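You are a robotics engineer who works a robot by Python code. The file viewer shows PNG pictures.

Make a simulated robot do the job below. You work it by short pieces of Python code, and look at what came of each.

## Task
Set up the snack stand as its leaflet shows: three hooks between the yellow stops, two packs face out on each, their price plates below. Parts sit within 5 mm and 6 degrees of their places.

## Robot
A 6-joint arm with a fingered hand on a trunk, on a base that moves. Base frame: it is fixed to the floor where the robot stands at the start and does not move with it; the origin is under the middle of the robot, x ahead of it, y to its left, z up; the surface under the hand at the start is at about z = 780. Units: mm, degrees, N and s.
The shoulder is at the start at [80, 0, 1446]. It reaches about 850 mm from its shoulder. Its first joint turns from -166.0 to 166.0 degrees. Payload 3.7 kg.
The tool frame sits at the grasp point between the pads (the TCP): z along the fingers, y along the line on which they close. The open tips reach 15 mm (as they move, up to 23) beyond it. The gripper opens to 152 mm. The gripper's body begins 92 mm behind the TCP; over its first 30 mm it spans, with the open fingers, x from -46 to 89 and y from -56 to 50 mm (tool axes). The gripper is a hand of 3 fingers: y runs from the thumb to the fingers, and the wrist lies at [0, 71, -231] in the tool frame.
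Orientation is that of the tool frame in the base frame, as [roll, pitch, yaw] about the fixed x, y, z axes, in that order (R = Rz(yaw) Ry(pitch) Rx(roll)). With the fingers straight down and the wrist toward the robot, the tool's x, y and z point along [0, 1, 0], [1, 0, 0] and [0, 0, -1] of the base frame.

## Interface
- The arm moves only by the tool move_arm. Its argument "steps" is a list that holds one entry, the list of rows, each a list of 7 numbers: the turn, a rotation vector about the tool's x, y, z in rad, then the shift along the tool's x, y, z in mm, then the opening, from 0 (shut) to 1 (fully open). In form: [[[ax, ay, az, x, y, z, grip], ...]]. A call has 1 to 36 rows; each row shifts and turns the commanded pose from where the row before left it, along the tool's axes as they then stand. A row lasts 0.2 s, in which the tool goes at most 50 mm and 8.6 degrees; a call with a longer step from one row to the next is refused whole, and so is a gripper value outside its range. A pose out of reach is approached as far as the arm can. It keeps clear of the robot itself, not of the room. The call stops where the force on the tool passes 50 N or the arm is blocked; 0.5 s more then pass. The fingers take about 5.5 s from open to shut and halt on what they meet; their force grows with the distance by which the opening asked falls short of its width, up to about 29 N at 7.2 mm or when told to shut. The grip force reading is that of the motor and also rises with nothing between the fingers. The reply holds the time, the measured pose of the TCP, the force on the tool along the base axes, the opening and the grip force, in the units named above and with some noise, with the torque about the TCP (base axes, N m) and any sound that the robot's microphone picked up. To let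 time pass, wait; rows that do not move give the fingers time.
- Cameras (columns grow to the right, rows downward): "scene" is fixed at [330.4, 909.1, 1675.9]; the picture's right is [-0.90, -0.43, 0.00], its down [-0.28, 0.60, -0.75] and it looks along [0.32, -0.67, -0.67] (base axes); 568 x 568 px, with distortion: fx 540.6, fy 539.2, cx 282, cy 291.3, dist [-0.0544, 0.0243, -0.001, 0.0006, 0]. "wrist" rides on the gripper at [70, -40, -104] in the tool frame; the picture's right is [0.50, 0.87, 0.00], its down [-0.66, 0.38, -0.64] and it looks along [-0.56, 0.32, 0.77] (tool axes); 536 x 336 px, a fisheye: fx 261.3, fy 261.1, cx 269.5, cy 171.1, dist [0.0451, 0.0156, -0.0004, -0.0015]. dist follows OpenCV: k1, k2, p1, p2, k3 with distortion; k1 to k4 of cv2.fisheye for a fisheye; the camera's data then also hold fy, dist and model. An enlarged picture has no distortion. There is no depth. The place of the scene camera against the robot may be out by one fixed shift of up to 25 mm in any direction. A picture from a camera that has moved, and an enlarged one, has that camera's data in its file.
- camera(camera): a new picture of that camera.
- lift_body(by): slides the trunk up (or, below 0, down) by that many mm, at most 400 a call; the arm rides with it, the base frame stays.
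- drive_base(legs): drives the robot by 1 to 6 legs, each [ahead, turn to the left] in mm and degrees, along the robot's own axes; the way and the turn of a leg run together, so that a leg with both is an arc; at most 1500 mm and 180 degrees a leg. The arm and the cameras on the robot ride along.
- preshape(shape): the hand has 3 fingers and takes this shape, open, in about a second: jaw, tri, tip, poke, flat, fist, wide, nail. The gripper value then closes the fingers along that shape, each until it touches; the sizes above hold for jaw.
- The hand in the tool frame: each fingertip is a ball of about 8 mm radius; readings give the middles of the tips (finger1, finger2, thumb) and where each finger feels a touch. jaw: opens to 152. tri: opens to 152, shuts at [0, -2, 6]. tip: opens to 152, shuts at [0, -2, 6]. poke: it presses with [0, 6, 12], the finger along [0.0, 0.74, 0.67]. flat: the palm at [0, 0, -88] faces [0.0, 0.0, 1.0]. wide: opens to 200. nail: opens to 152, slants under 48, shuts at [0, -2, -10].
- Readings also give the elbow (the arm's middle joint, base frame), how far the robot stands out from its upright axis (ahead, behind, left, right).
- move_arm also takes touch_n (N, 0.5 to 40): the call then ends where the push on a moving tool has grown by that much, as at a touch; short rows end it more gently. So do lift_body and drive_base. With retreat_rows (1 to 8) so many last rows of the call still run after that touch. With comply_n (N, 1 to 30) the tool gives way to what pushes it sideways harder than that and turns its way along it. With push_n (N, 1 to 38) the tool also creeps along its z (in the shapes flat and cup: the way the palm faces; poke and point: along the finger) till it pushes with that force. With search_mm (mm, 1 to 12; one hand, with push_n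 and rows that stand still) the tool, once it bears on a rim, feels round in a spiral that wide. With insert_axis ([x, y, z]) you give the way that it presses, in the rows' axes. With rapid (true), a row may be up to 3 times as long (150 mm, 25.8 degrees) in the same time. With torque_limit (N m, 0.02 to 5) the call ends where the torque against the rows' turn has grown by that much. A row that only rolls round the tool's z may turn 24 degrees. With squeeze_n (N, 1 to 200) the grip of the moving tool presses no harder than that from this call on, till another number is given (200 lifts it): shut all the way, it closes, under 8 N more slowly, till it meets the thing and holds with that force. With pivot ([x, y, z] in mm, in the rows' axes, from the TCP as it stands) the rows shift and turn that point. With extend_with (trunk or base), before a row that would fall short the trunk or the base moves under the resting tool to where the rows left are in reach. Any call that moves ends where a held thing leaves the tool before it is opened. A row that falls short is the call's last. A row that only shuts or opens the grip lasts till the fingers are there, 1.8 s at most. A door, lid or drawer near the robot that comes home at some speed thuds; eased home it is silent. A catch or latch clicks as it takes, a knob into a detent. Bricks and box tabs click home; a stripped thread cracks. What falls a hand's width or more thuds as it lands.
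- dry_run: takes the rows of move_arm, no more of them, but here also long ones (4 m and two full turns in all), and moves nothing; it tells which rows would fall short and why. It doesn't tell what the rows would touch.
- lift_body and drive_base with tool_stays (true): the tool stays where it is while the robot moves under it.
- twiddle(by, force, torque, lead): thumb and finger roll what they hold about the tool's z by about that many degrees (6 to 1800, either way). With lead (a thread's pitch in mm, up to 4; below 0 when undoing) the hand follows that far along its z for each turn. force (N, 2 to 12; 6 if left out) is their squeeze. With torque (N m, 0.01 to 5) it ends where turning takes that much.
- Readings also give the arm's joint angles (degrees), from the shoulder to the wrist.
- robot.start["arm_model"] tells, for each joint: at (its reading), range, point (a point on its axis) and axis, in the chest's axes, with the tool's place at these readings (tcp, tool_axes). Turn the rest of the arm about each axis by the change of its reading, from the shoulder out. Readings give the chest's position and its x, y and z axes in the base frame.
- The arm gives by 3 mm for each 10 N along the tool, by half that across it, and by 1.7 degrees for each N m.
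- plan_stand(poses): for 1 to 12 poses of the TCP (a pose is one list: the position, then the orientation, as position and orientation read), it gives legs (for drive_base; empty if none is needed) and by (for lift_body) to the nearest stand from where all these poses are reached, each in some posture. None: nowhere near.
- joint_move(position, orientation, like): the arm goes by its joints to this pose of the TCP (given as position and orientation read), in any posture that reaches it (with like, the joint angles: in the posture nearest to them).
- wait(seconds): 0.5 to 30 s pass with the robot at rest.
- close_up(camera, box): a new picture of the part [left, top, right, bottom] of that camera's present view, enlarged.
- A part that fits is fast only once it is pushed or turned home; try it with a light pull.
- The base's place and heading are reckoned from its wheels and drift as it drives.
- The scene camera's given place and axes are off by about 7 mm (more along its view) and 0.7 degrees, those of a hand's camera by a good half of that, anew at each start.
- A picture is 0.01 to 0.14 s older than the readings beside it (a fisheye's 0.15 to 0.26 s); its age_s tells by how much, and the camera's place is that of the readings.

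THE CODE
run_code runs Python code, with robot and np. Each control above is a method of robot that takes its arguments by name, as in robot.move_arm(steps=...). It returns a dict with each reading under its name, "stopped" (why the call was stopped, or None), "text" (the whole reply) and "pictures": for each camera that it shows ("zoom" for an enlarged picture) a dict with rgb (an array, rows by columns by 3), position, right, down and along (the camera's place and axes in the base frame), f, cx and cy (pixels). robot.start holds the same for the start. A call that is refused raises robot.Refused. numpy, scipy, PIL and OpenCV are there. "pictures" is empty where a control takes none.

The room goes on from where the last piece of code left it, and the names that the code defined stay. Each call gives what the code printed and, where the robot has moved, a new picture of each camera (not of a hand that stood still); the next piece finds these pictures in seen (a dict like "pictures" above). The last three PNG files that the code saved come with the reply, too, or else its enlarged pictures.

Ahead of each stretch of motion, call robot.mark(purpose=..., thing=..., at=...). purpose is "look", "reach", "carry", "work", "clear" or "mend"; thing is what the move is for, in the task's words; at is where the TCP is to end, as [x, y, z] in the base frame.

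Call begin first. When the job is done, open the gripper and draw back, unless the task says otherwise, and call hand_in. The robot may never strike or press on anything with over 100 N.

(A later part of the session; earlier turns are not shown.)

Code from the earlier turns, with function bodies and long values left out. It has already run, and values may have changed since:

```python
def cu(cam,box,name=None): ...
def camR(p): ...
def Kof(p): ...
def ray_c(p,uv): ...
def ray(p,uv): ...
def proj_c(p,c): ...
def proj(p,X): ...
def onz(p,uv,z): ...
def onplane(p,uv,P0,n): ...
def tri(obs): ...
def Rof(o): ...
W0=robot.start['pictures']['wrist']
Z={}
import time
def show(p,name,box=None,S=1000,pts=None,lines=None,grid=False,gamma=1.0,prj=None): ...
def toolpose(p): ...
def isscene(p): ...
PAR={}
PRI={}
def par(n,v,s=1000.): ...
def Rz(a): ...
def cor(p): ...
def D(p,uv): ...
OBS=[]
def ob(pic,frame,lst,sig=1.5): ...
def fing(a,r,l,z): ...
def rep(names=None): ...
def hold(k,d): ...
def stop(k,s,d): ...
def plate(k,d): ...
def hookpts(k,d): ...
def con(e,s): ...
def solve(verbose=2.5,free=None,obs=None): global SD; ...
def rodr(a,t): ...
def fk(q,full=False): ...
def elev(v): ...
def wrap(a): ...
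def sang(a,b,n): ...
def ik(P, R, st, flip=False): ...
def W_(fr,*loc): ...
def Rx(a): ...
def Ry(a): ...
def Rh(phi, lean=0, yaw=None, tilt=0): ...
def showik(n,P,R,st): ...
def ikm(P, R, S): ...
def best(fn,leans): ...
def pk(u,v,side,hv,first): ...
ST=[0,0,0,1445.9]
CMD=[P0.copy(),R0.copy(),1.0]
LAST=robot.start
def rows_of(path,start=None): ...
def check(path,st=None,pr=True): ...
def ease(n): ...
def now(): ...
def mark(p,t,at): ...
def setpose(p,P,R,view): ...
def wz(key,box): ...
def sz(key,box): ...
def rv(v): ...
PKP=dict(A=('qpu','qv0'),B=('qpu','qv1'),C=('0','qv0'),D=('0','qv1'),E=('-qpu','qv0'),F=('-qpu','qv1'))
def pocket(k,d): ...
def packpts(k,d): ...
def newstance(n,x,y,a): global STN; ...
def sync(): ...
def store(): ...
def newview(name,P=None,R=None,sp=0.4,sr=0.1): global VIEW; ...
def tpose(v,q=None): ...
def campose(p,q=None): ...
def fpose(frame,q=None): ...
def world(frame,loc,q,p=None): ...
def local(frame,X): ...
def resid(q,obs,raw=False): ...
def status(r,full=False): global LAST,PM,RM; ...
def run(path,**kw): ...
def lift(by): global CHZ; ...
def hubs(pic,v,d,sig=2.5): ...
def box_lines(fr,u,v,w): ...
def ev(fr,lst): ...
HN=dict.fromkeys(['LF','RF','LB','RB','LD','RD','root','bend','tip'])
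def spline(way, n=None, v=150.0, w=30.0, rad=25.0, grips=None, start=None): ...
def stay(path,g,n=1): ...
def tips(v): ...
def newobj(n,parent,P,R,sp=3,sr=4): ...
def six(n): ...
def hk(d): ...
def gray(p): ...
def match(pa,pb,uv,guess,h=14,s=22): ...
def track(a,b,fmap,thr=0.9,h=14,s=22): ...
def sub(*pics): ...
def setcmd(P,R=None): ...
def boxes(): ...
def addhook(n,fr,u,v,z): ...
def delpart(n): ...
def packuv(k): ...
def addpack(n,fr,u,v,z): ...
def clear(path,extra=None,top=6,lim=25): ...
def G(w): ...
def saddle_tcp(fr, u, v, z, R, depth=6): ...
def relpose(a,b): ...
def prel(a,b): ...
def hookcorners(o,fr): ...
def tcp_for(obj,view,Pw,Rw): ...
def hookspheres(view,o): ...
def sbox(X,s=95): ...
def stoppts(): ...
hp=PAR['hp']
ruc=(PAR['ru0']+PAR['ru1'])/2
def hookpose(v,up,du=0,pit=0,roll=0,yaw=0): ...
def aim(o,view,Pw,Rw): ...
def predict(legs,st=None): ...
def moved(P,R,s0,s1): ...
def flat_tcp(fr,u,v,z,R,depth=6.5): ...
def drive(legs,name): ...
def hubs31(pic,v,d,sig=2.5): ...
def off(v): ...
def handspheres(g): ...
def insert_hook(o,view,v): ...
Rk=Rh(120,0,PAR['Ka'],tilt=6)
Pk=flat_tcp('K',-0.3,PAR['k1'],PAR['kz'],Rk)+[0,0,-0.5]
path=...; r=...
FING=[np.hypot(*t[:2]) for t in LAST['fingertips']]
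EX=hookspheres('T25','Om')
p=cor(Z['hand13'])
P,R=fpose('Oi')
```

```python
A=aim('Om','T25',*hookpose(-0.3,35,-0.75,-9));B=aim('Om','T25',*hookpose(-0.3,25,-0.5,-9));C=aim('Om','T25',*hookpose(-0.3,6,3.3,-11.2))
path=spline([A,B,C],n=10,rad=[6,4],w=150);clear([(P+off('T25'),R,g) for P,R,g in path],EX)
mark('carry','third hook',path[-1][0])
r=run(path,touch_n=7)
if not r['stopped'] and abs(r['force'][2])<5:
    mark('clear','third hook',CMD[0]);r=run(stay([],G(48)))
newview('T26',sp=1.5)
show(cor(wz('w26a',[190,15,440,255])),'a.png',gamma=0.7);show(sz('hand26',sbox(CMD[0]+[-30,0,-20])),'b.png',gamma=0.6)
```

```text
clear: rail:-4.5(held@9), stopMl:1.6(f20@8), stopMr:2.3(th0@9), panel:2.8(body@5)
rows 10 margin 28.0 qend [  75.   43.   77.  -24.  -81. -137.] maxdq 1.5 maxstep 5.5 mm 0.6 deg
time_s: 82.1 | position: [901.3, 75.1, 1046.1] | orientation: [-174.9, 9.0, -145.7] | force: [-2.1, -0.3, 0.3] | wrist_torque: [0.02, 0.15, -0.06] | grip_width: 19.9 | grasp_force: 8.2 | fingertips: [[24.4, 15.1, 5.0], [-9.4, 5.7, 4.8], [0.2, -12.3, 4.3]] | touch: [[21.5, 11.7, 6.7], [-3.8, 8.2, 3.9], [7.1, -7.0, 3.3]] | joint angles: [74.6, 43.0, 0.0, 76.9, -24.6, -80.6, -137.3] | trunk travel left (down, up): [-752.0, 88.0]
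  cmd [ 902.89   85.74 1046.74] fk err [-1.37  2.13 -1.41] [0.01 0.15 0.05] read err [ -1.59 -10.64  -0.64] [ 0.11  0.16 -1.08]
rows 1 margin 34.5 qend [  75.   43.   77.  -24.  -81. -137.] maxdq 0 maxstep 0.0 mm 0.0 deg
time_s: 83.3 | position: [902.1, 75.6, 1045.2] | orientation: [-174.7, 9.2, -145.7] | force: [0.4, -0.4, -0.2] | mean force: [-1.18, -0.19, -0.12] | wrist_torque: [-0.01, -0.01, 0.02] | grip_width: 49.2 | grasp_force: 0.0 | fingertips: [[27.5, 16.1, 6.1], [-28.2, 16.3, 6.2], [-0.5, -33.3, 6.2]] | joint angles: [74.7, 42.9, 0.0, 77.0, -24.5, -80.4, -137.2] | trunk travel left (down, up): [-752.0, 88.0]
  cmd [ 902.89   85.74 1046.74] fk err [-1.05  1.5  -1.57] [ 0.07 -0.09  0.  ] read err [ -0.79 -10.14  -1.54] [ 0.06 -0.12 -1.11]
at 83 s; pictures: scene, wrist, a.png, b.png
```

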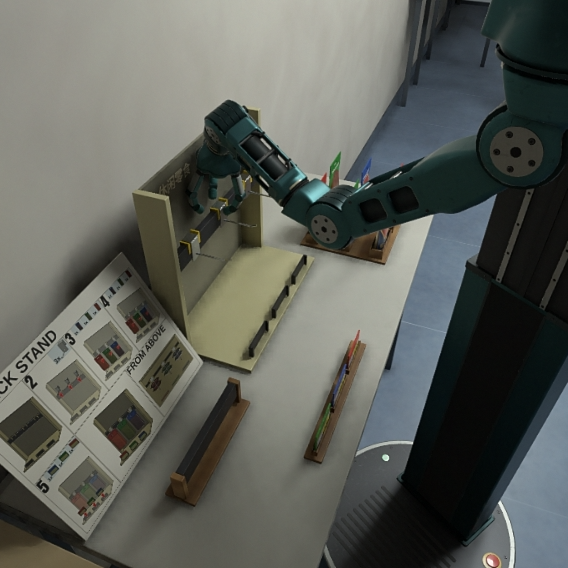

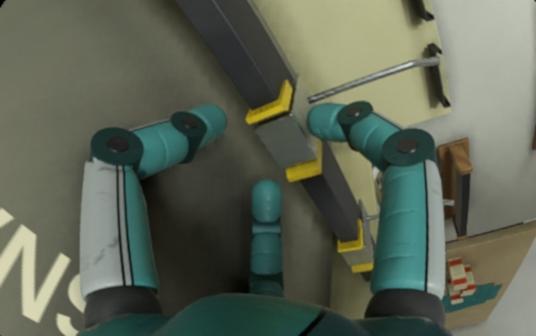

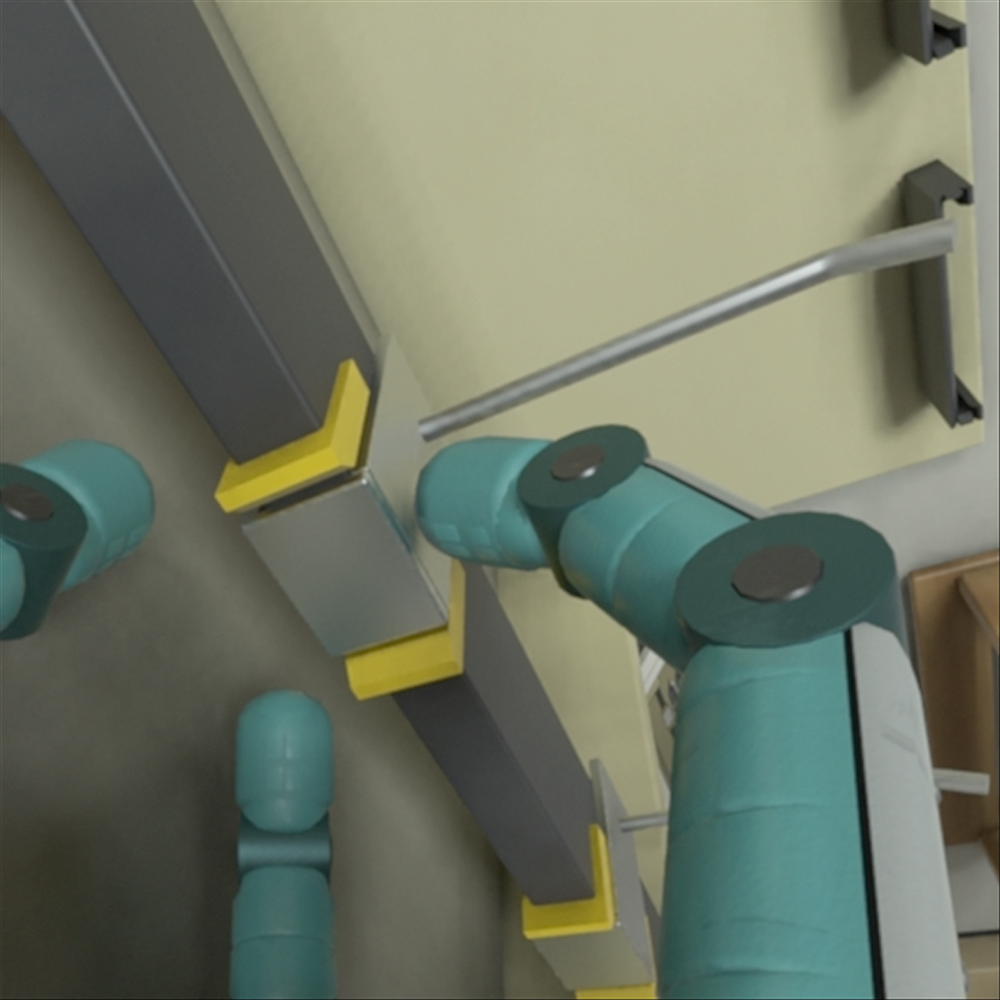

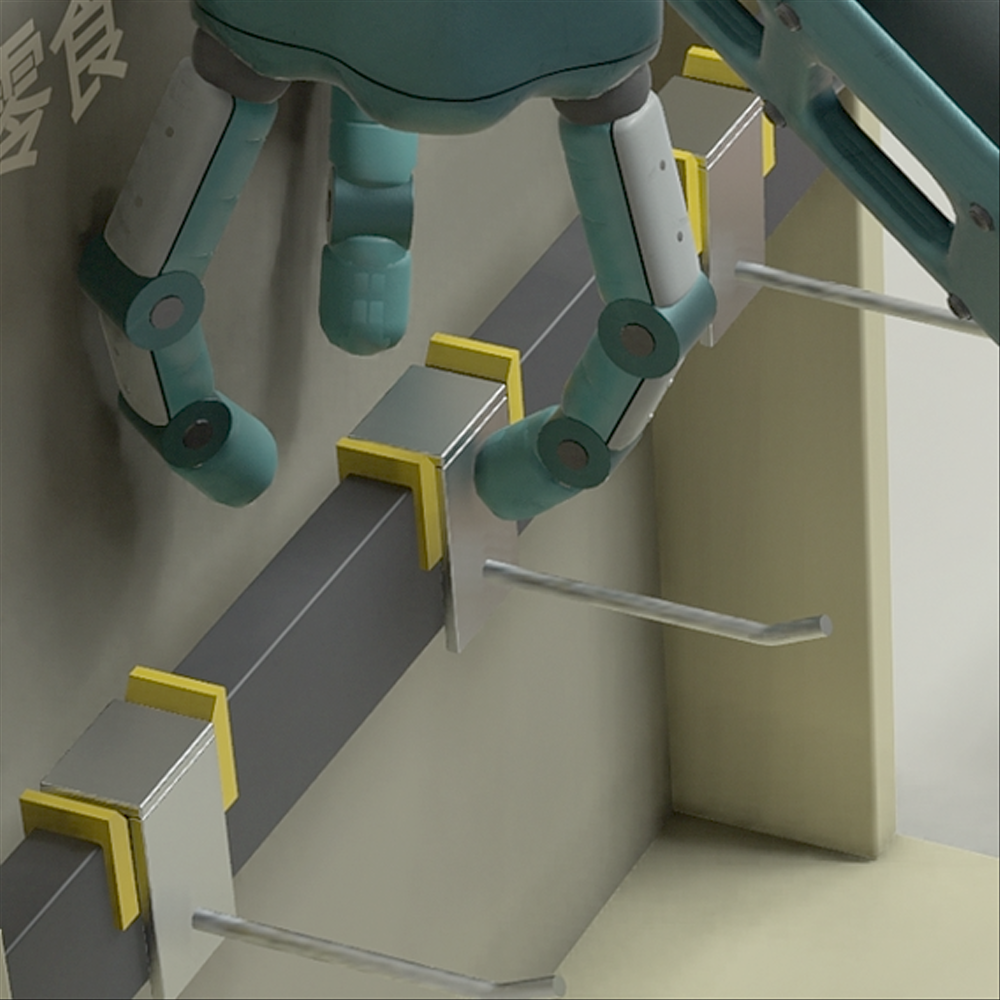

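```python
newobj('OM','S',[ruc,0,PAR['rz']+2.6],np.eye(3),sp=[1,2,0.5],sr=[0.3,2,2])
ob('hand26','OM',hk(dict(RB=(412,364),RF=(506,386),root=(488,568),bend=(764,635),tip=(824,626),LD=(459,653))),2)
ob('hand26','OL',hk(dict(RB=(112,699),RF=(213,724),LB=(39,785),LF=(141,810),root=(197,918),tip=(559,987))),2)
ob('w26a','OM',hk(dict(RF=(366,478),RB=(241,527),LF=(447,625),LB=(331,659),root=(423,430),bend=(832,264),tip=(953,236))),2.5)
ob('w26a','OL',hk(dict(root=(622,824),tip=(989,785),RD=(599,758))),2.5)
ob('w26a','S',stop('M',-1,dict(BO=(353,358),BI=(370,391),TBO=(213,496),TBI=(225,513)))+stop('M',1,dict(TBO=(357,701),TFO=(462,672)))+stop('L',-1,dict(BO=(597,824),TBI=(527,940),TFI=(612,929)))+hold('L',dict(RFB=(937,159),RBB=(904,175),LFT=(983,417),LBT=(952,429)))+hold('M',dict(LFT=(965,46),LBT=(925,66))),2.5)
addhook('HM','S',ruc,0,PAR['rz']+2.6)
for v in('T17','T21'):
    for a in 'xyz': PRI[f'{v}_{a}']=(0,1.2)
from scipy.sparse import lil_matrix
t=time.time();solve(3.5);sync();print(time.time()-t);rep(['B2x','B2y','B2a','B2z','zt','spx','spy','spz','wpx','wpy','wpz','wrx','wry','wrz','Sx','Sy','Sa','ru0','ru1','rz','hp','kf','kb','kz','pgz','pgz1','pgz2','pgl','pgl2','Qx','Qy','Qa','qh','qw','slt','slb','sw'])
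hp=PAR['hp'];ruc=(PAR['ru0']+PAR['ru1'])/2
for o in('OL','OM','OR'): prel('S',o);print(local('S',ev(o,hk(HN)))[-1])
XS=np.arange(240,341,10);YS=np.arange(-140,1,20);ZS=np.arange(1260,1471,20)
S=np.array([[x,y,z] for x in XS for y in YS for z in ZS],float);sh=(len(XS),len(YS),len(ZS))
def pk(k,hv,first):
    u,v=packuv(k)
    return lambda l:[(W_('Q',u,v+13,175),Rh(120,l)),(W_('Q',u,v+13,215),Rh(120,l)),(W_('S',62,hv+13,246),Rh(120,l)),(W_('S',127 if first else 107,hv+13,240),Rh(120,l,tilt=18 if first else 0))]
PK=[best(pk(*a),[0]) for a in [('E',-hp,1),('F',hp,1),('C',0,1),('D',-hp,0),('A',hp,0),('B',0,0)]]
M=np.min([g[0] for g in PK],axis=0);print(YS)
for i,x in enumerate(XS): print(x,' '.join(f'{M[i,j].max():5.1f}@{ZS[M[i,j].argmax()]}' for j in range(len(YS))))
```

```text
rms 1.5674101649574026
   w0e (hu0,hp-hw,tb+hh) [862. 477.] [-5.69 -1.67]
   w14a (kf-pgl,0,pgz1-kz) [727. 171.] [ 7.31 -6.08]
   w16a (kf-pgl,0,pgz1-kz) [688. 114.] [ 9.31 -4.08]
16.06648826599121
B2x=290.38(0.73); B2y=165.09(0.93); B2a=63.81(0.09); B2z=-0.46(0.40); zt=779.74(0.66); spx=-2.81(1.31); spy=7.92(0.95); spz=5.39(1.08); wpx=1.40(0.18); wpy=0.66(0.18); wpz=-3.75(0.58); wrx=-0.14(0.04); wry=0.23(0.06); wrz=-0.09(0.06); Sx=730.76(0.53); Sy=70.56(0.54); Sa=4.99(0.10); ru0=152.88(0.37); ru1=166.99(0.37); rz=259.07(0.32); hp=129.91(0.15); kf=-10.47(0.10); kb=10.89(0.11); kz=72.32(0.21); pgz=35.54(0.24); pgz1=35.50(0.25); pgz2=40.98(0.24); pgl=64.72(0.10); pgl2=77.94(0.11); Qx=693.56(0.76); Qy=-193.83(0.80); Qa=4.96(0.11); qh=175.21(0.57); qw=47.85(0.23); slt=11.36(0.30); slb=17.08(0.30); sw=10.44(0.27)
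OL in S [159.96 129.04 262.26] rpy [-0.06  0.15  0.62]
[ 71.48 128.05 231.14]
OM in S [160.28   0.06 262.39] rpy [-0.05  0.35 -0.24]
[ 71.68   0.41 231.59]
OR in S [ 159.42 -129.27  262.41] rpy [-0.05 -0.8  -0.06]
[  71.46 -129.21  229.84]
[-140 -120 -100  -80  -60  -40  -20    0]
240 -33.5@1260 -28.7@1260 -24.0@1260 -19.5@1260 -15.2@1260 -11.1@1260  -7.1@1260  -3.3@1260
250 -30.3@1260 -25.5@1260 -20.8@1260 -16.2@1260 -11.8@1260  -7.6@1260  -3.6@1260  -0.9@1300
260 -27.2@1260 -22.3@1260 -17.5@1260 -12.9@1260  -8.5@1260  -4.5@1280  -0.8@1280  -1.1@1320
270 -24.1@1260 -19.1@1260 -14.3@1260  -9.7@1260  -5.4@1280  -1.6@1300  -0.4@1340  -1.2@1360
280 -21.0@1260 -16.0@1260 -11.3@1280  -7.1@1300  -2.6@1300  -0.0@1340  -0.5@1380  -1.8@1380
290 -18.0@1260 -13.1@1280  -8.7@1300  -4.2@1300  -0.1@1320   0.0@1380  -0.6@1420  -2.1@1420
300 -15.2@1280 -10.5@1300  -6.3@1320  -1.5@1320   0.1@1360  -0.4@1420  -1.2@1440  -2.8@1440
310 -12.7@1300  -8.2@1320  -3.2@1320   0.0@1340   0.1@1400  -0.6@1440  -1.9@1460  -3.6@1460
320 -10.4@1320  -5.2@1320  -1.1@1340   0.3@1380  -0.4@1420  -1.3@1460  -3.0@1460  -4.6@1460
330  -7.5@1320  -3.2@1340   0.3@1360  -0.1@1420  -0.6@1460  -2.4@1460  -4.1@1460  -5.7@1460
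340  -5.6@1340  -1.6@1360   0.1@1400  -0.2@1440  -1.7@1460  -3.5@1460  -5.2@1460  -6.8@1460
at 83 s; pictures: none, as the robot has not moved
```

```python
AS=[('E',-hp,1),('F',hp,1),('C',0,1),('D',-hp,0),('A',hp,0),('B',0,0)]
for ls in([-10,-5,0,5,10],[-20,-15,-10,-5,0,5,10,15]):
    PK=[best(pk(*a),ls) for a in AS]
    M=np.min([g[0] for g in PK],axis=0);print(YS)
    for i,x in enumerate(XS[:8]): print(x,' '.join(f'{M[i,j].max():5.1f}@{ZS[M[i,j].argmax()]}' for j in range(len(YS))))
for s in([275,-80,1340],[260,-60,1320]):
  st=(s[0]-80,s[1],0,s[2]);print(s)
  for a in AS:
    print(a[0],[ (l,[round(float(ikm(P,R,np.array([s],float))[0])) for P,R in pk(*a)(l)]) for l in(-15,-8,0,8,15)])
```

```text
[-140 -120 -100  -80  -60  -40  -20    0]
240 -25.0@1260 -20.5@1260 -16.2@1260 -12.1@1260  -8.2@1260  -4.4@1260  -0.9@1260   1.8@1300
250 -21.7@1260 -17.2@1260 -12.8@1260  -8.6@1260  -4.7@1260  -0.9@1260   2.3@1280   1.1@1280
260 -18.4@1260 -13.9@1260  -9.4@1260  -5.2@1260  -1.2@1260   2.1@1300   1.7@1360   0.4@1280
270 -15.2@1260 -10.6@1260  -6.1@1260  -2.0@1280   1.9@1280   2.3@1360   1.0@1400   0.1@1400
280 -12.0@1260  -7.3@1260  -2.9@1280   1.0@1300   2.9@1340   1.6@1400   1.3@1440  -0.0@1420
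290  -8.8@1260  -4.2@1280  -0.0@1300   3.4@1320   2.3@1400   1.8@1440   0.9@1440  -0.3@1440
300  -5.8@1280  -1.4@1300   2.5@1320   2.9@1380   2.0@1420   1.7@1460   0.7@1460  -0.5@1460
310  -3.1@1300   1.1@1320   3.6@1360   2.3@1420   1.7@1440   1.0@1440   0.1@1460  -1.7@1460
[-140 -120 -100  -80  -60  -40  -20    0]
240 -21.0@1260 -16.7@1260 -12.6@1260  -8.7@1260  -4.9@1260  -1.4@1260   1.7@1280   2.3@1280
250 -17.6@1260 -13.3@1260  -9.1@1260  -5.1@1260  -1.4@1260   2.0@1280   3.1@1280   1.7@1280
260 -14.3@1260  -9.9@1260  -5.7@1260  -1.7@1260   2.0@1280   3.7@1300   2.3@1300   0.9@1300
270 -11.0@1260  -6.5@1260  -2.3@1260   1.7@1280   4.4@1320   2.9@1320   1.6@1300   0.8@1420
280  -7.7@1260  -3.2@1260   1.0@1280   4.0@1320   3.7@1320   2.2@1320   1.4@1440   0.9@1440
290  -4.6@1280  -0.0@1280   3.2@1320   4.3@1340   2.8@1340   2.0@1440   1.1@1460   0.2@1460
300  -1.8@1300   2.2@1320   5.1@1340   3.6@1340   2.2@1460   1.7@1460   0.7@1460  -0.0@1440
310   0.7@1320   4.4@1340   4.2@1360   2.8@1440   1.7@1440   1.0@1440   0.6@1440  -0.1@1460
[275, -80, 1340]
E [(-15, [16, 11, 14, 29]), (-8, [15, 10, 12, 28]), (0, [13, 5, 10, 28]), (8, [9, 1, 8, 27]), (15, [6, -2, 7, 27])]
F [(-15, [5, 2, -9, -12]), (-8, [4, 2, -3, -4]), (0, [4, 3, 5, 5]), (8, [5, 4, 10, 12]), (15, [5, 6, 9, 18])]
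C [(-15, [23, 18, 10, 14]), (-8, [22, 16, 8, 21]), (0, [19, 12, 7, 24]), (8, [16, 9, 6, 24]), (15, [13, 7, 5, 25])]
D [(-15, [14, 10, 14, 17]), (-8, [13, 10, 12, 20]), (0, [12, 10, 10, 18]), (8, [12, 11, 8, 17]), (15, [12, 12, 7, 17])]
A [(-15, [31, 27, -9, -24]), (-8, [30, 25, -3, -18]), (0, [28, 22, 5, -11]), (8, [26, 20, 10, -4]), (15, [25, 18, 9, 1])]
B [(-15, [25, 21, 10, 1]), (-8, [23, 20, 8, 6]), (0, [19, 19, 7, 11]), (8, [13, 16, 6, 15]), (15, [7, 10, 5, 15])]
[260, -60, 1320]
E [(-15, [13, 8, 15, 29]), (-8, [12, 8, 13, 29]), (0, [11, 4, 11, 28]), (8, [7, 0, 9, 27]), (15, [4, -3, 8, 27])]
F [(-15, [3, 1, -7, -10]), (-8, [3, 1, -1, -2]), (0, [3, 2, 6, 6]), (8, [4, 4, 10, 13]), (15, [5, 5, 9, 19])]
C [(-15, [20, 15, 11, 15]), (-8, [19, 15, 9, 21]), (0, [18, 12, 7, 24]), (8, [15, 9, 6, 24]), (15, [13, 7, 5, 24])]
D [(-15, [12, 9, 15, 15]), (-8, [12, 9, 13, 17]), (0, [11, 10, 11, 19]), (8, [11, 11, 9, 18]), (15, [12, 11, 8, 18])]
A [(-15, [29, 25, -7, -23]), (-8, [28, 25, -1, -17]), (0, [27, 23, 6, -10]), (8, [26, 21, 10, -4]), (15, [26, 20, 9, 1])]
B [(-15, [20, 20, 11, 1]), (-8, [17, 19, 9, 5]), (0, [12, 15, 7, 10]), (8, [6, 9, 6, 13]), (15, [-1, 2, 5, 16])]
at 83 s; pictures: none, as the robot has not moved
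```

```python
print('floor box',onz(cor({**W0,'view':'T0'}),[(25,173),(57,186),(0,198)],0))
legs=[[-165,42],[-165,-52]];tr=predict(legs);print(tr[-1])
def pack_tcp(fr,u,v,z,R,offv=13.5,depth=5.5): return W_(fr,u+2.2,v+offv,z-depth)-R[:,2]*5.3
Rk=Rh(120,0,PAR['Qa']);Pk=pack_tcp('Q',*packuv('E'),PAR['qh'],Rk)
Pt,Rt=moved(Pk+[0,0,30+50],Rk,tr[-1],ST);print(Pt)
path=spline([(CMD[0]+[-4,0,45],CMD[1]),(W_('S',60,10,305),Rh(122,0,tilt=6)),(Pt,Rt)],v=150,rad=[22,60],grips=lambda s:G(48) if s<45 else G(17))
clear(path);check(path)
sv=CMD[:2];CMD[:2]=[Pt,Rt];clear([(*moved(Pt,Rt,ST,s),G(17)) for s in tr],lim=80);CMD[:2]=sv
mark('reach','first blue pack',Pt);r=run(path)
if not r['stopped']:
    mark('reach','first blue pack',Pk+[0,0,30])
    r=drive(legs,'B3');newview('T27',sp=1.2)
    PN=dict.fromkeys(['TL','TR','BL','BR','sTL','sTR','sBL','sBR'])
    def ppts(ks): return np.vstack([ev('Q',packpts(k,PN)) for k in ks])
    show(cor(wz('w27a',[150,0,400,200])),'a.png',gamma=0.8,pts=ppts('ABCDEF'))
    show(cor(sz('hand27',sbox(CMD[0]+[0,0,-20]))),'b.png',gamma=0.6,pts=tips('T27'))
```

```text
floor box [[ -518.18 -1499.14     0.  ]
 [ -239.02 -1468.68     0.  ]
 [ -889.18 -2041.6      0.  ]]
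(np.float64(247.61173621677855), np.float64(-152.49089543928073), 53.814769314787)
[ 665.32  130.02 1034.75]
  clear: HM:-0.2(f10@0), panel:2.1(body@0), rail:3.0(f10@0), stopMl:11.5(f10@0), stopMr:11.9(th0@1), HMpeg:19.9(f10@0)
rows 12 margin 5.5 qend [  75.   14.  131.  -22. -109. -161.] maxdq 8.1 maxstep 35.4 mm 2.3 deg
  clear: packE:65.7(f10@38)
rows 12 margin 5.5 qend [  75.   14.  131.  -22. -109. -161.] maxdq 8.1 maxstep 35.4 mm 2.3 deg
time_s: 86.1 | position: [665.9, 124.3, 1032.2] | orientation: [-179.9, 0.0, -136.1] | force: [0.1, 0.6, 0.6] | wrist_torque: [-0.01, 0.0, 0.01] | grip_width: 16.8 | grasp_force: 0.1 | fingertips: [[14.2, 8.6, 6.2], [-15.2, 8.0, 5.4], [-0.3, -16.6, 5.5]] | joint angles: [74.5, 13.8, 0.0, 131.2, -22.5, -108.8, -160.1] | trunk travel left (down, up): [-752.0, 88.0]
  cmd [ 665.32  130.02 1034.75] fk err [-0.31  2.04 -2.66] [-0.05 -0.01  0.12] read err [ 0.58 -5.72 -2.55] [-0.07 -0.07 -1.06]
odom 240.3 -152.4 52.8 None
time_s: 90.9 | position: [605.0, -254.0, 1033.4] | orientation: [-180.0, 0.0, -146.0] | force: [0.6, 0.0, -0.5] | wrist_torque: [-0.01, 0.02, 0.02] | grip_width: 16.8 | grasp_force: 0.2 | fingertips: [[14.2, 8.6, 6.2], [-15.2, 8.0, 5.4], [-0.3, -16.6, 5.5]] | joint angles: [74.5, 13.9, 0.0, 131.1, -22.5, -108.9, -160.1] | trunk travel left (down, up): [-752.0, 88.0]
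  cmd [ 602.36 -254.93 1035.2 ] fk err [ 0.27  2.1  -2.58] [0.01 0.08 0.1 ] read err [ 2.64  0.93 -1.8 ] [-0.   -0.   -0.35]
at 91 s; pictures: scene, wrist, a.png, b.png
```

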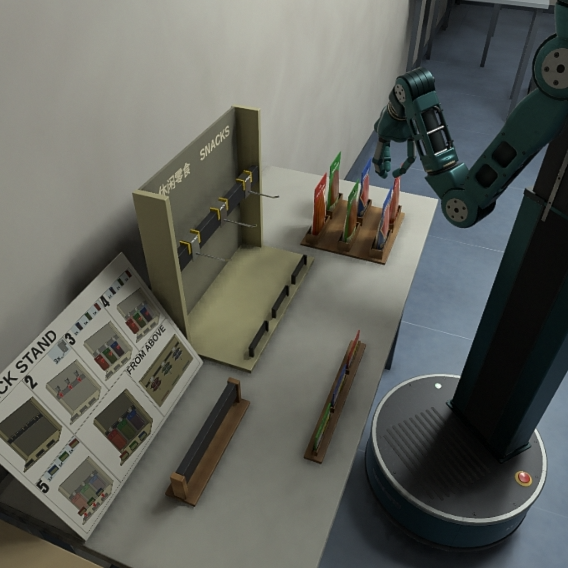

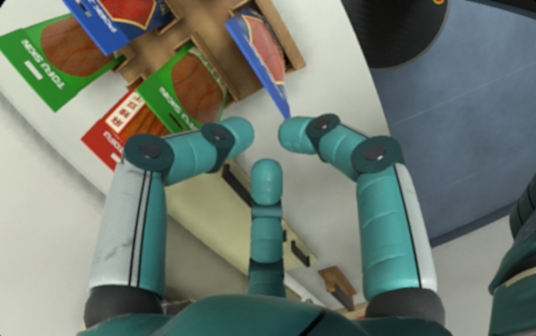

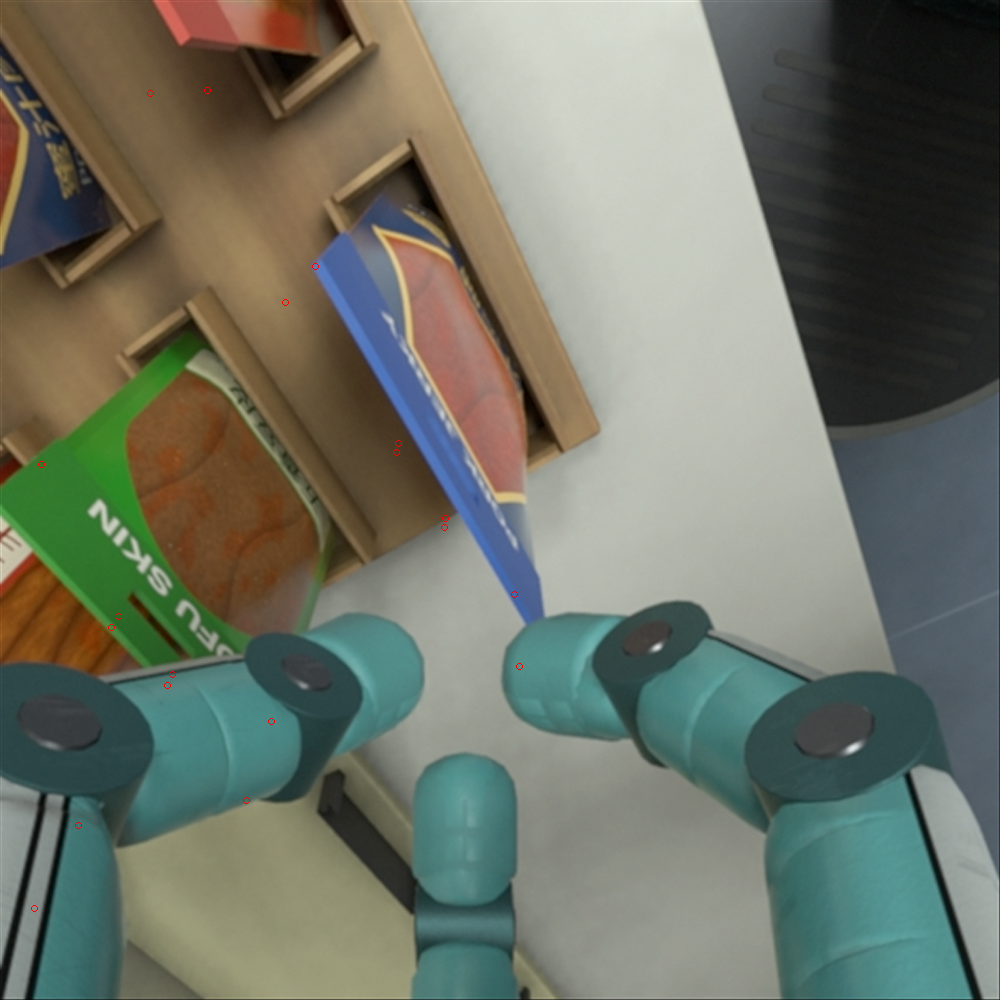

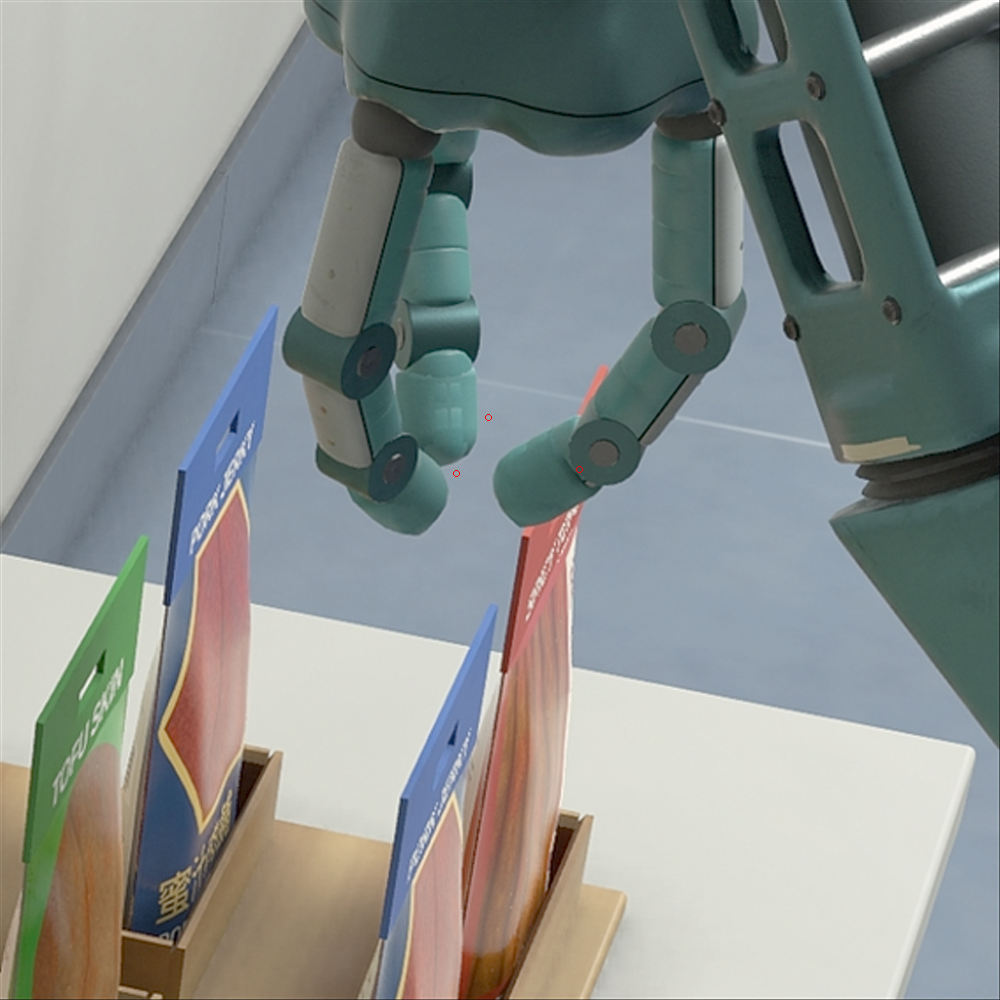

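```python
ob('w27a','Q',packpts('E',dict(TR=(321,258)))+packpts('F',dict(TL=(190,38)))+packpts('C',dict(sTR=(126,601),sBR=(135,592),sTL=(176,659),sBL=(183,648),BR=(62,438)))+pocket('E',dict(TFR=(410,137),TBR=(323,203),TFL=(563,452)))+pocket('F',dict(TFL=(379,47),TBL=(276,122)))+pocket('D',dict(TBL=(60,291),BFL=(162,218)))+pocket('C',dict(TBR=(115,359),BFR=(210,286),BFL=(376,534)))+[('(-Qd,0,Qt)',(601,431))],2.5)
for n,v in dict(n1r=50.3,n1z=-39.8,n2r=34.3,n2z=-6.9).items(): par(n,v,1)
def hubs16(pic,v,d,sig=2.5):
    E=dict(a1='fing(30,n1r,h1l,n1z)',a2='fing(30,n2r,h2l,n2z)',b1='fing(150,n1r,-h1l,n1z)',b2='fing(150,n2r,-h2l,n2z)',c1='fing(30,n1r,-h1l,n1z)',c2='fing(30,n2r,-h2l,n2z)')
    ob(pic,v,[(E[k],uv) for k,uv in d.items()],sig)
hubs16('hand27','T27',dict(a1=(690,338),a2=(604,454),b1=(370,363),b2=(394,469)));hubs16('w27a','T27',dict(c1=(833,729),c2=(646,637)),3)
F3=['B3x','B3y','B3a','B3z']
solve(free=F3+['n1r','n1z','n2r','n2z']+six('T27'),obs=sub('w27a','hand27'));sync();rep(F3+['n1r','n1z','n2r','n2z']+six('T27'))
show(cor(wz('w27b',[0,15,115,120])),'a.png',gamma=0.8,pts=ppts('ABCDEF'))
HO=dict.fromkeys(['LFB','LBT','LFT','RFB','RFT','RBT','RBB'])
def hpts(): return np.vstack([ev('S',hold(k,HO)) for k in 'LMR'])
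show(cor(wz('w27c',[210,150,330,280])),'b.png',gamma=0.7,pts=hpts())
```

```text
rms 3.184279326212704
   w27a (0+C_u-1+1*sw/47*C_w-slt*C_l,qv0+C_v+1*sw,qh-slt) [176. 659.] [7.81 5.22]
   w27a (0+C_u-1+1*sw/47*C_w-slb*C_l,qv0+C_v+1*sw,qh-slb) [183. 648.] [6.24 5.27]
   w27a (-qpu-qpd,qv0-qpw,qph) [410. 137.] [ 5.84 -2.93]
   w27a (-qpu-qpd,qv0+qpw,qph) [563. 452.] [ 6.65 -1.63]
   w27a (-qpu-qpd,qv1+qpw,qph) [379.  47.] [-7.56 -4.24]
B3x=249.02(1.25); B3y=-152.04(1.66); B3a=53.85(0.17); B3z=-0.24(0.47); n1r=48.60(0.24); n1z=-39.23(0.36); n2r=33.79(0.30); n2z=-6.78(0.45); T27_x=0.09(1.19); T27_y=0.00(1.19); T27_z=-1.35(0.57); T27_a=-0.18(0.08); T27_b=0.20(0.07); T27_c=0.00(0.10)
at 91 s; pictures: a.png, b.png
```

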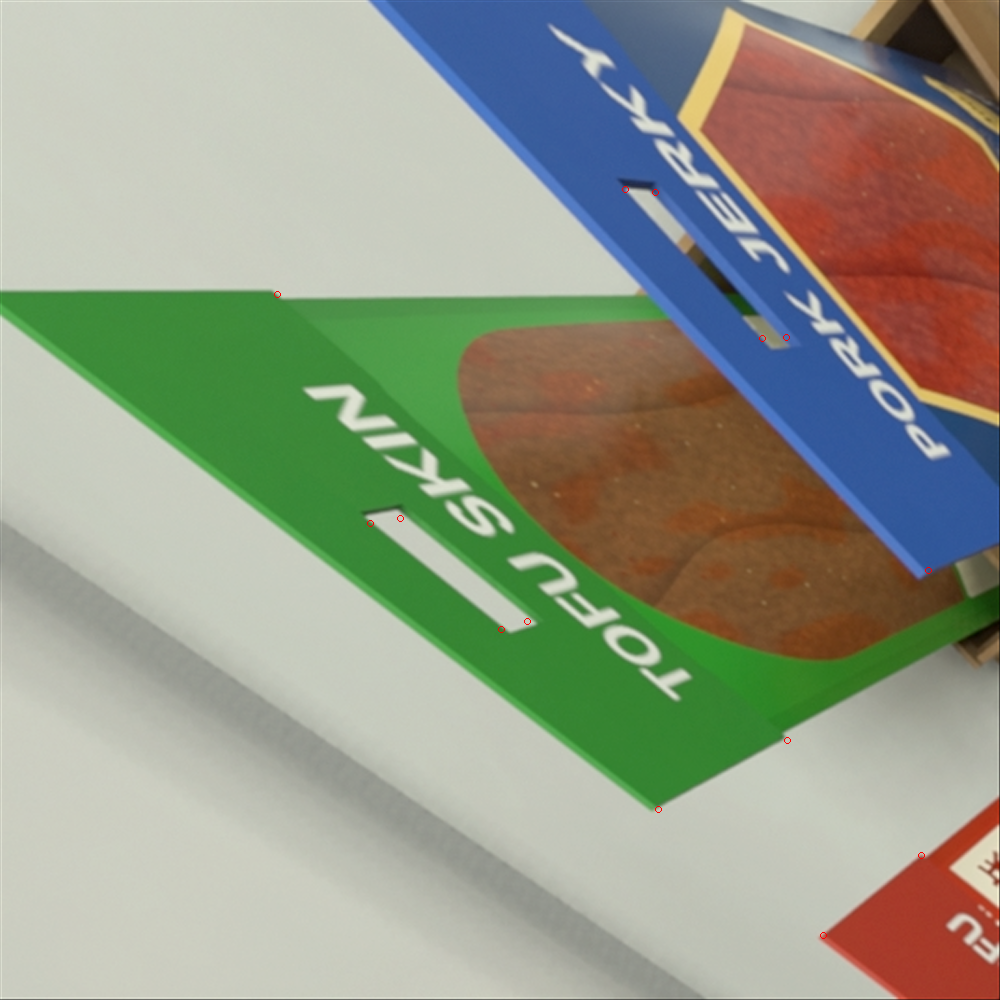

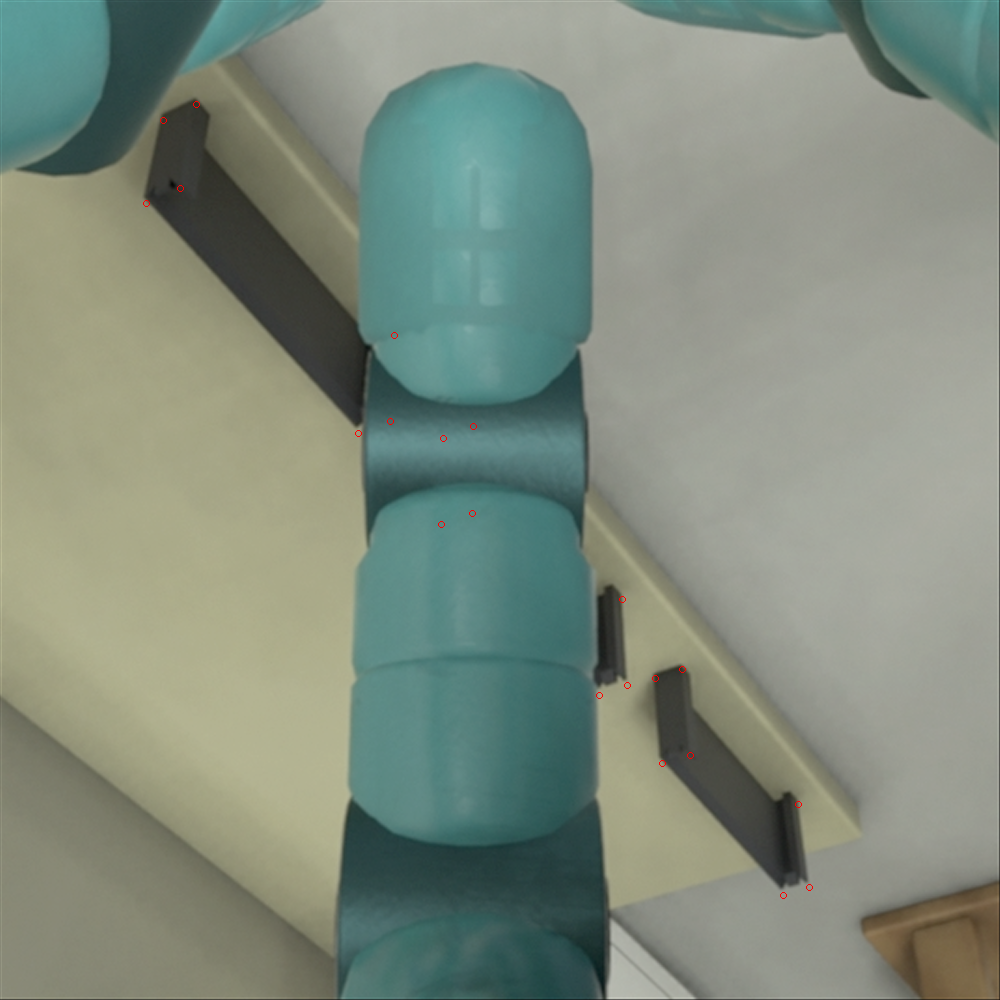

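```python
ob('w27b','Q',packpts('B',dict(sTR=(362,514),sBR=(400,505),sTL=(511,635),sBL=(541,622),TL=(658,807),BL=(788,736),BR=(272,290)))+packpts('D',dict(sTR=(617,178),sBR=(654,182),sTL=(773,350),sBL=(801,345),TL=(929,573)))+packpts('A',dict(TR=(823,935),BR=(922,853))),2)
ob('w27c','S',hold('R',dict(RFB=(196,99),RBB=(163,114),RBT=(146,197),LBT=(358,426)))+hold('L',dict(RFB=(682,664),RBB=(654,673),RBT=(662,757),LFT=(807,880),LBT=(782,888))),2.5)
OBS[:]=[o for o in OBS if not(o[0]=='s_q1' and 'sw' in o[2])]
fr=F3+six('T27')+['sw','slt','slb','qh','qw','qhh','Qx','Qy','Qa','qv0','qv1','qpu','n1r','n1z','n2r','n2z']+[k+'_'+a for k in PKP for a in 'uvwl']
solve(3.5,free=fr,obs=sub('w27a','hand27','w27b','w27c','s_q1','s_q2','s_q3','w0f'));sync();rep(fr)
for k in PKP: addpack('pack'+k,'Q',*packuv(k),PAR['qh'])
print(local('Q',tpose('T27')[0]))
Rk=Rh(120,0,PAR['Qa']);Pk=pack_tcp('Q',*packuv('E'),PAR['qh'],Rk)
mark('reach','first blue pack',Pk)
r=lift(-50)
o=off('T27')*[1,1,0]
path=spline([(Pk-o+[0,0,18],Rk),(Pk-o,Rk)],n=5,rad=8);clear(path);r=run(path)
newview('T28',sp=1.5)
show(cor(wz('w28a',[150,30,390,250])),'a.png',gamma=0.8,pts=ppts('E'))
show(cor(sz('hand28',sbox(CMD[0]+[0,0,-10]))),'b.png',gamma=0.6,pts=tips('T28'))
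```

```text
rms 2.217635619765181
   w27a (0+C_u-1+1*sw/47*C_w-slt*C_l,qv0+C_v+1*sw,qh-slt) [176. 659.] [12.42  8.01]
   w27a (0+C_u-1+1*sw/47*C_w-slb*C_l,qv0+C_v+1*sw,qh-slb) [183. 648.] [11.92  5.49]
B3x=248.90(1.23); B3y=-152.58(1.45); B3a=53.89(0.11); B3z=-0.21(0.46); T27_x=0.09(1.19); T27_y=-0.00(1.19); T27_z=-1.20(0.53); T27_a=0.03(0.05); T27_b=0.12(0.06); T27_c=0.00(0.10); sw=11.80(0.08); slt=11.91(0.32); slb=18.97(0.33); qh=175.23(0.22); qw=47.92(0.12); qhh=39.98(0.22); Qx=693.65(0.16); Qy=-194.09(0.49); Qa=4.95(0.05); qv0=-64.00(0.51); qv1=-195.52(0.54); qpu=90.03(0.13); n1r=48.65(0.24); n1z=-38.99(0.36); n2r=33.80(0.31); n2z=-6.48(0.43); A_u=0.11(0.38); A_v=-0.01(0.39); A_w=0.06(0.23); A_l=0.00(0.01); B_u=-0.18(0.37); B_v=-0.03(0.33); B_w=0.11(0.21); B_l=0.00(0.01); C_u=0.34(0.33); C_v=-0.51(0.38); C_w=0.12(0.26); C_l=0.00(0.01); D_u=0.00(0.29); D_v=-0.19(0.31); D_w=-0.02(0.22); D_l=0.01(0.01); E_u=0.26(0.26); E_v=-0.25(0.39); E_w=-0.06(0.22); E_l=0.01(0.01); F_u=0.33(0.33); F_v=-0.39(0.41); F_w=0.18(0.27); F_l=0.01(0.01)
[-86.06 -50.45 254.06]
time_s: 92.1 | position: [604.7, -254.7, 982.7] | orientation: [-180.0, 0.0, -146.0] | force: [-0.1, 0.3, -0.2] | wrist_torque: [0.02, 0.01, -0.02] | grip_width: 16.8 | grasp_force: 0.1 | fingertips: [[14.2, 8.6, 6.2], [-15.2, 8.0, 5.4], [-0.3, -16.6, 5.5]] | joint angles: [74.5, 13.9, 0.0, 131.2, -22.5, -108.8, -160.1] | trunk travel left (down, up): [-702.0, 138.0]
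  cmd [ 612.18 -251.77  985.  ] fk err [ 0.63  1.84 -2.05] [-0.09 -0.09  0.12] read err [-7.48 -2.93 -2.3 ] [-0.   -0.   -1.04]
  clear: packE:1.4(f20@4)
rows 5 margin 6.2 qend [  75.   10.  129.  -22. -103. -158.] maxdq 1.9 maxstep 9.0 mm 0.0 deg
time_s: 93.4 | position: [602.8, -253.5, 953.8] | orientation: [-180.0, 0.0, -146.0] | force: [0.0, 0.0, 0.8] | wrist_torque: [0.01, -0.01, 0.04] | grip_width: 16.8 | grasp_force: 0.1 | fingertips: [[14.2, 8.6, 6.2], [-15.2, 8.0, 5.4], [-0.3, -16.6, 5.5]] | joint angles: [74.6, 9.9, 0.0, 128.3, -21.7, -102.5, -157.5] | trunk travel left (down, up): [-702.0, 138.0]
  cmd [ 610.7  -252.2   954.77] fk err [ 0.82  2.32 -2.13] [-0.02  0.02  0.22] read err [-7.9  -1.3  -0.97] [-0.   -0.   -0.95]
at 93 s; pictures: scene, wrist, a.png, b.png
```

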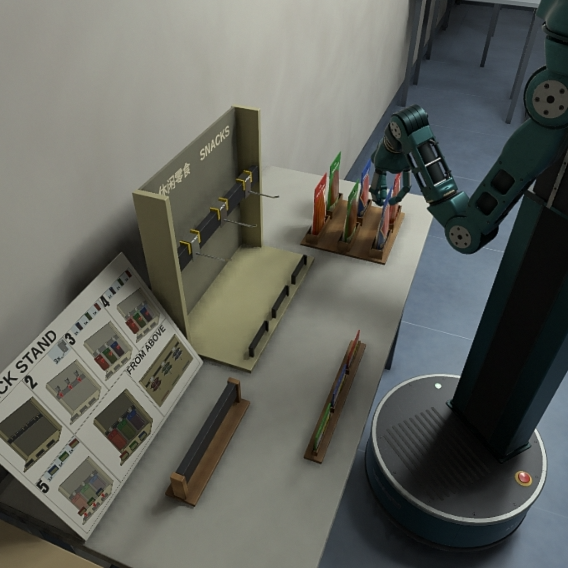

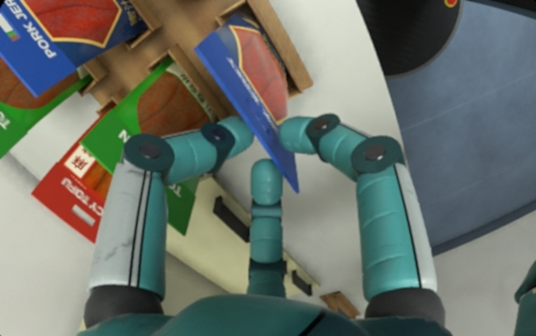

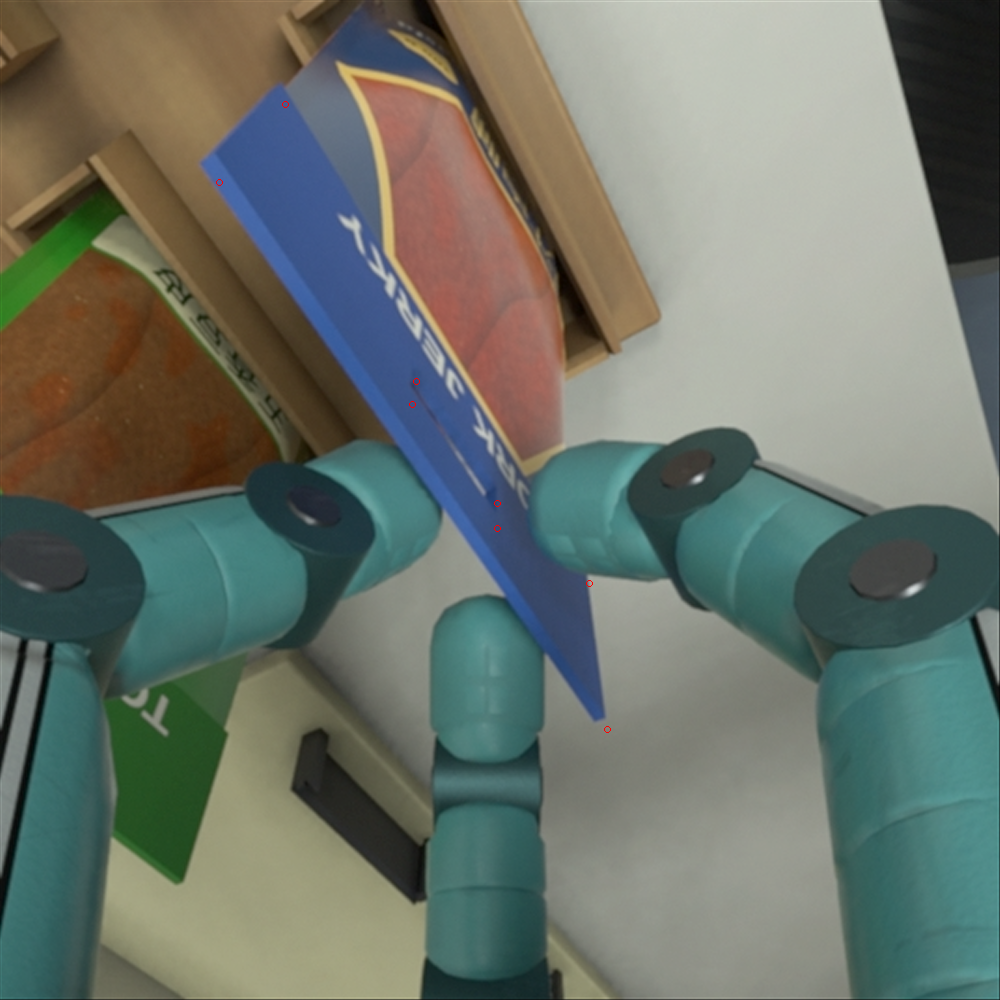

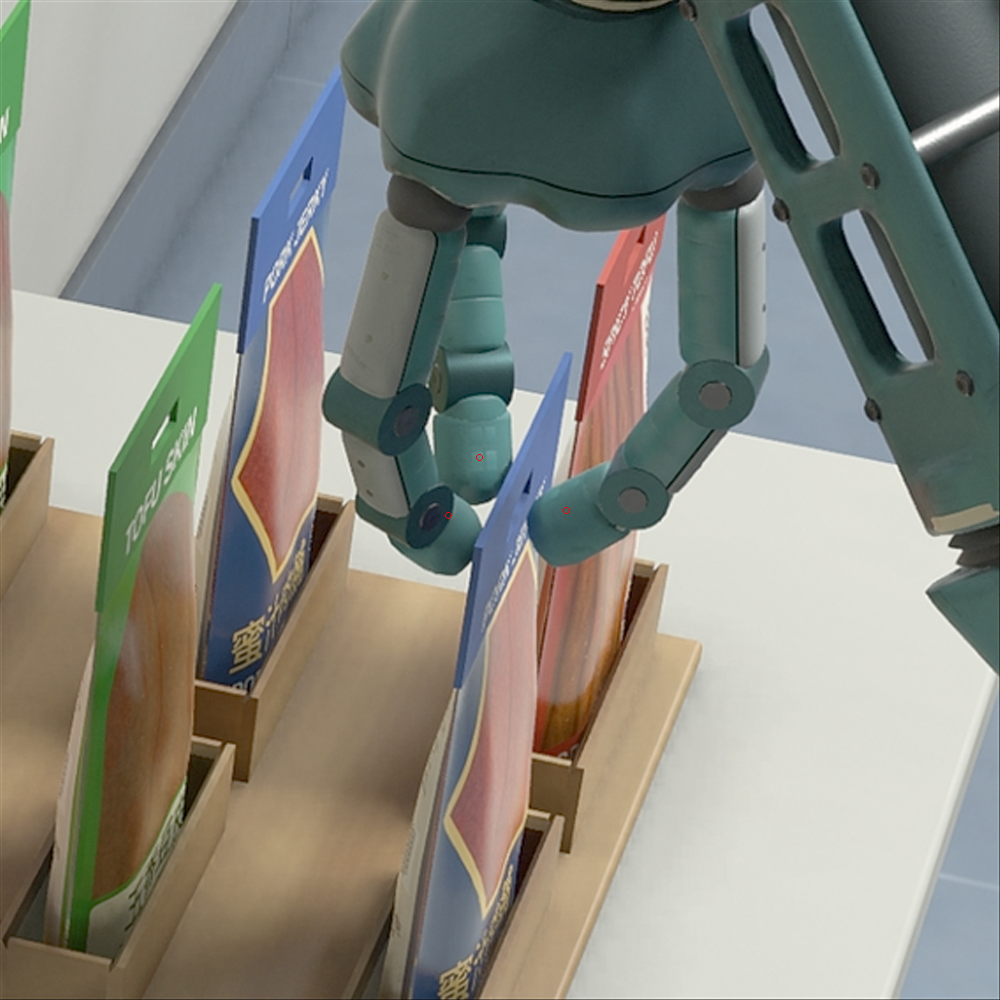

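```python
OBS[:]=[o for o in OBS if not(o[0]=='w27a' and '+1*sw' in o[2])]
par('qt',2,1)
ob('w28a','Q',packpts('E',dict(TR=(213,154),BR=(282,84),TL=(605,717)))+packpts('C',dict(TL=(183,881),BL=(229,733)))+pocket('C',dict(BFR=(131,129)))+[('(-Qd,0,Qt)',(662,319))],2.5)
ob('w28a','S',hold('R',dict(RFB=(321,728),RBT=(290,790),LBT=(415,904))),2.5)
hubs16('hand28','T28',dict(a1=(714,396),a2=(632,499),b1=(406,421),b2=(432,516)))
solve(free=six('T28'),obs=sub('w28a','hand28'));rep(six('T28'))
d=Pk-tpose('T28')[0];print(d,local('Q',tips('T28')));d[1]=0
path=[(CMD[0]+d*s,CMD[1],CMD[2]) for s in(0.5,1)] if np.linalg.norm(d)>1.3 else []
r=run(stay(path,0,1),squeeze_n=12)
newview('T29',sp=1.5)
show(cor(wz('w29a',[150,30,390,250])),'a.png',gamma=0.8)
show(cor(sz('hand29',sbox(CMD[0]+[0,0,-10]))),'b.png',gamma=0.6)
```

```text
rms 1.4342804446632842
T28_x=0.68(0.16); T28_y=2.43(0.15); T28_z=0.44(0.25); T28_a=0.02(0.08); T28_b=0.04(0.08); T28_c=0.10(0.07)
[-0.6  -2.43 -0.44] [[-103.36  -48.06  169.28]
 [ -77.63  -33.83  170.07]
 [ -78.18  -62.59  169.96]]
rows 1 margin 11.9 qend [  75.   10.  129.  -22. -103. -158.] maxdq 0 maxstep 0.0 mm 0.0 deg
time_s: 94.9 | position: [603.1, -253.4, 953.3] | orientation: [-180.0, 0.0, -146.0] | force: [-1.0, -0.5, 0.0] | mean force: [-0.08, -0.06, 0.05] | wrist_torque: [0.01, 0.04, 0.01] | grip_width: 2.3 | grasp_force: 11.3 | fingertips: [[8.3, 4.7, 6.0], [-6.1, 4.3, 4.6], [0.1, -6.8, 4.3]] | touch: [[4.0, 2.2, 7.7], [-1.9, 2.9, 5.7], [1.9, -2.3, 5.3]] | joint angles: [74.6, 9.8, 0.0, 128.2, -21.7, -102.3, -157.4] | trunk travel left (down, up): [-702.0, 138.0]
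  cmd [ 610.7  -252.2   954.77] fk err [ 0.89  2.25 -2.97] [-0.03 -0.    0.19] read err [-7.6  -1.2  -1.47] [-0.   -0.   -0.95]
at 95 s; pictures: scene, wrist, a.png, b.png
```

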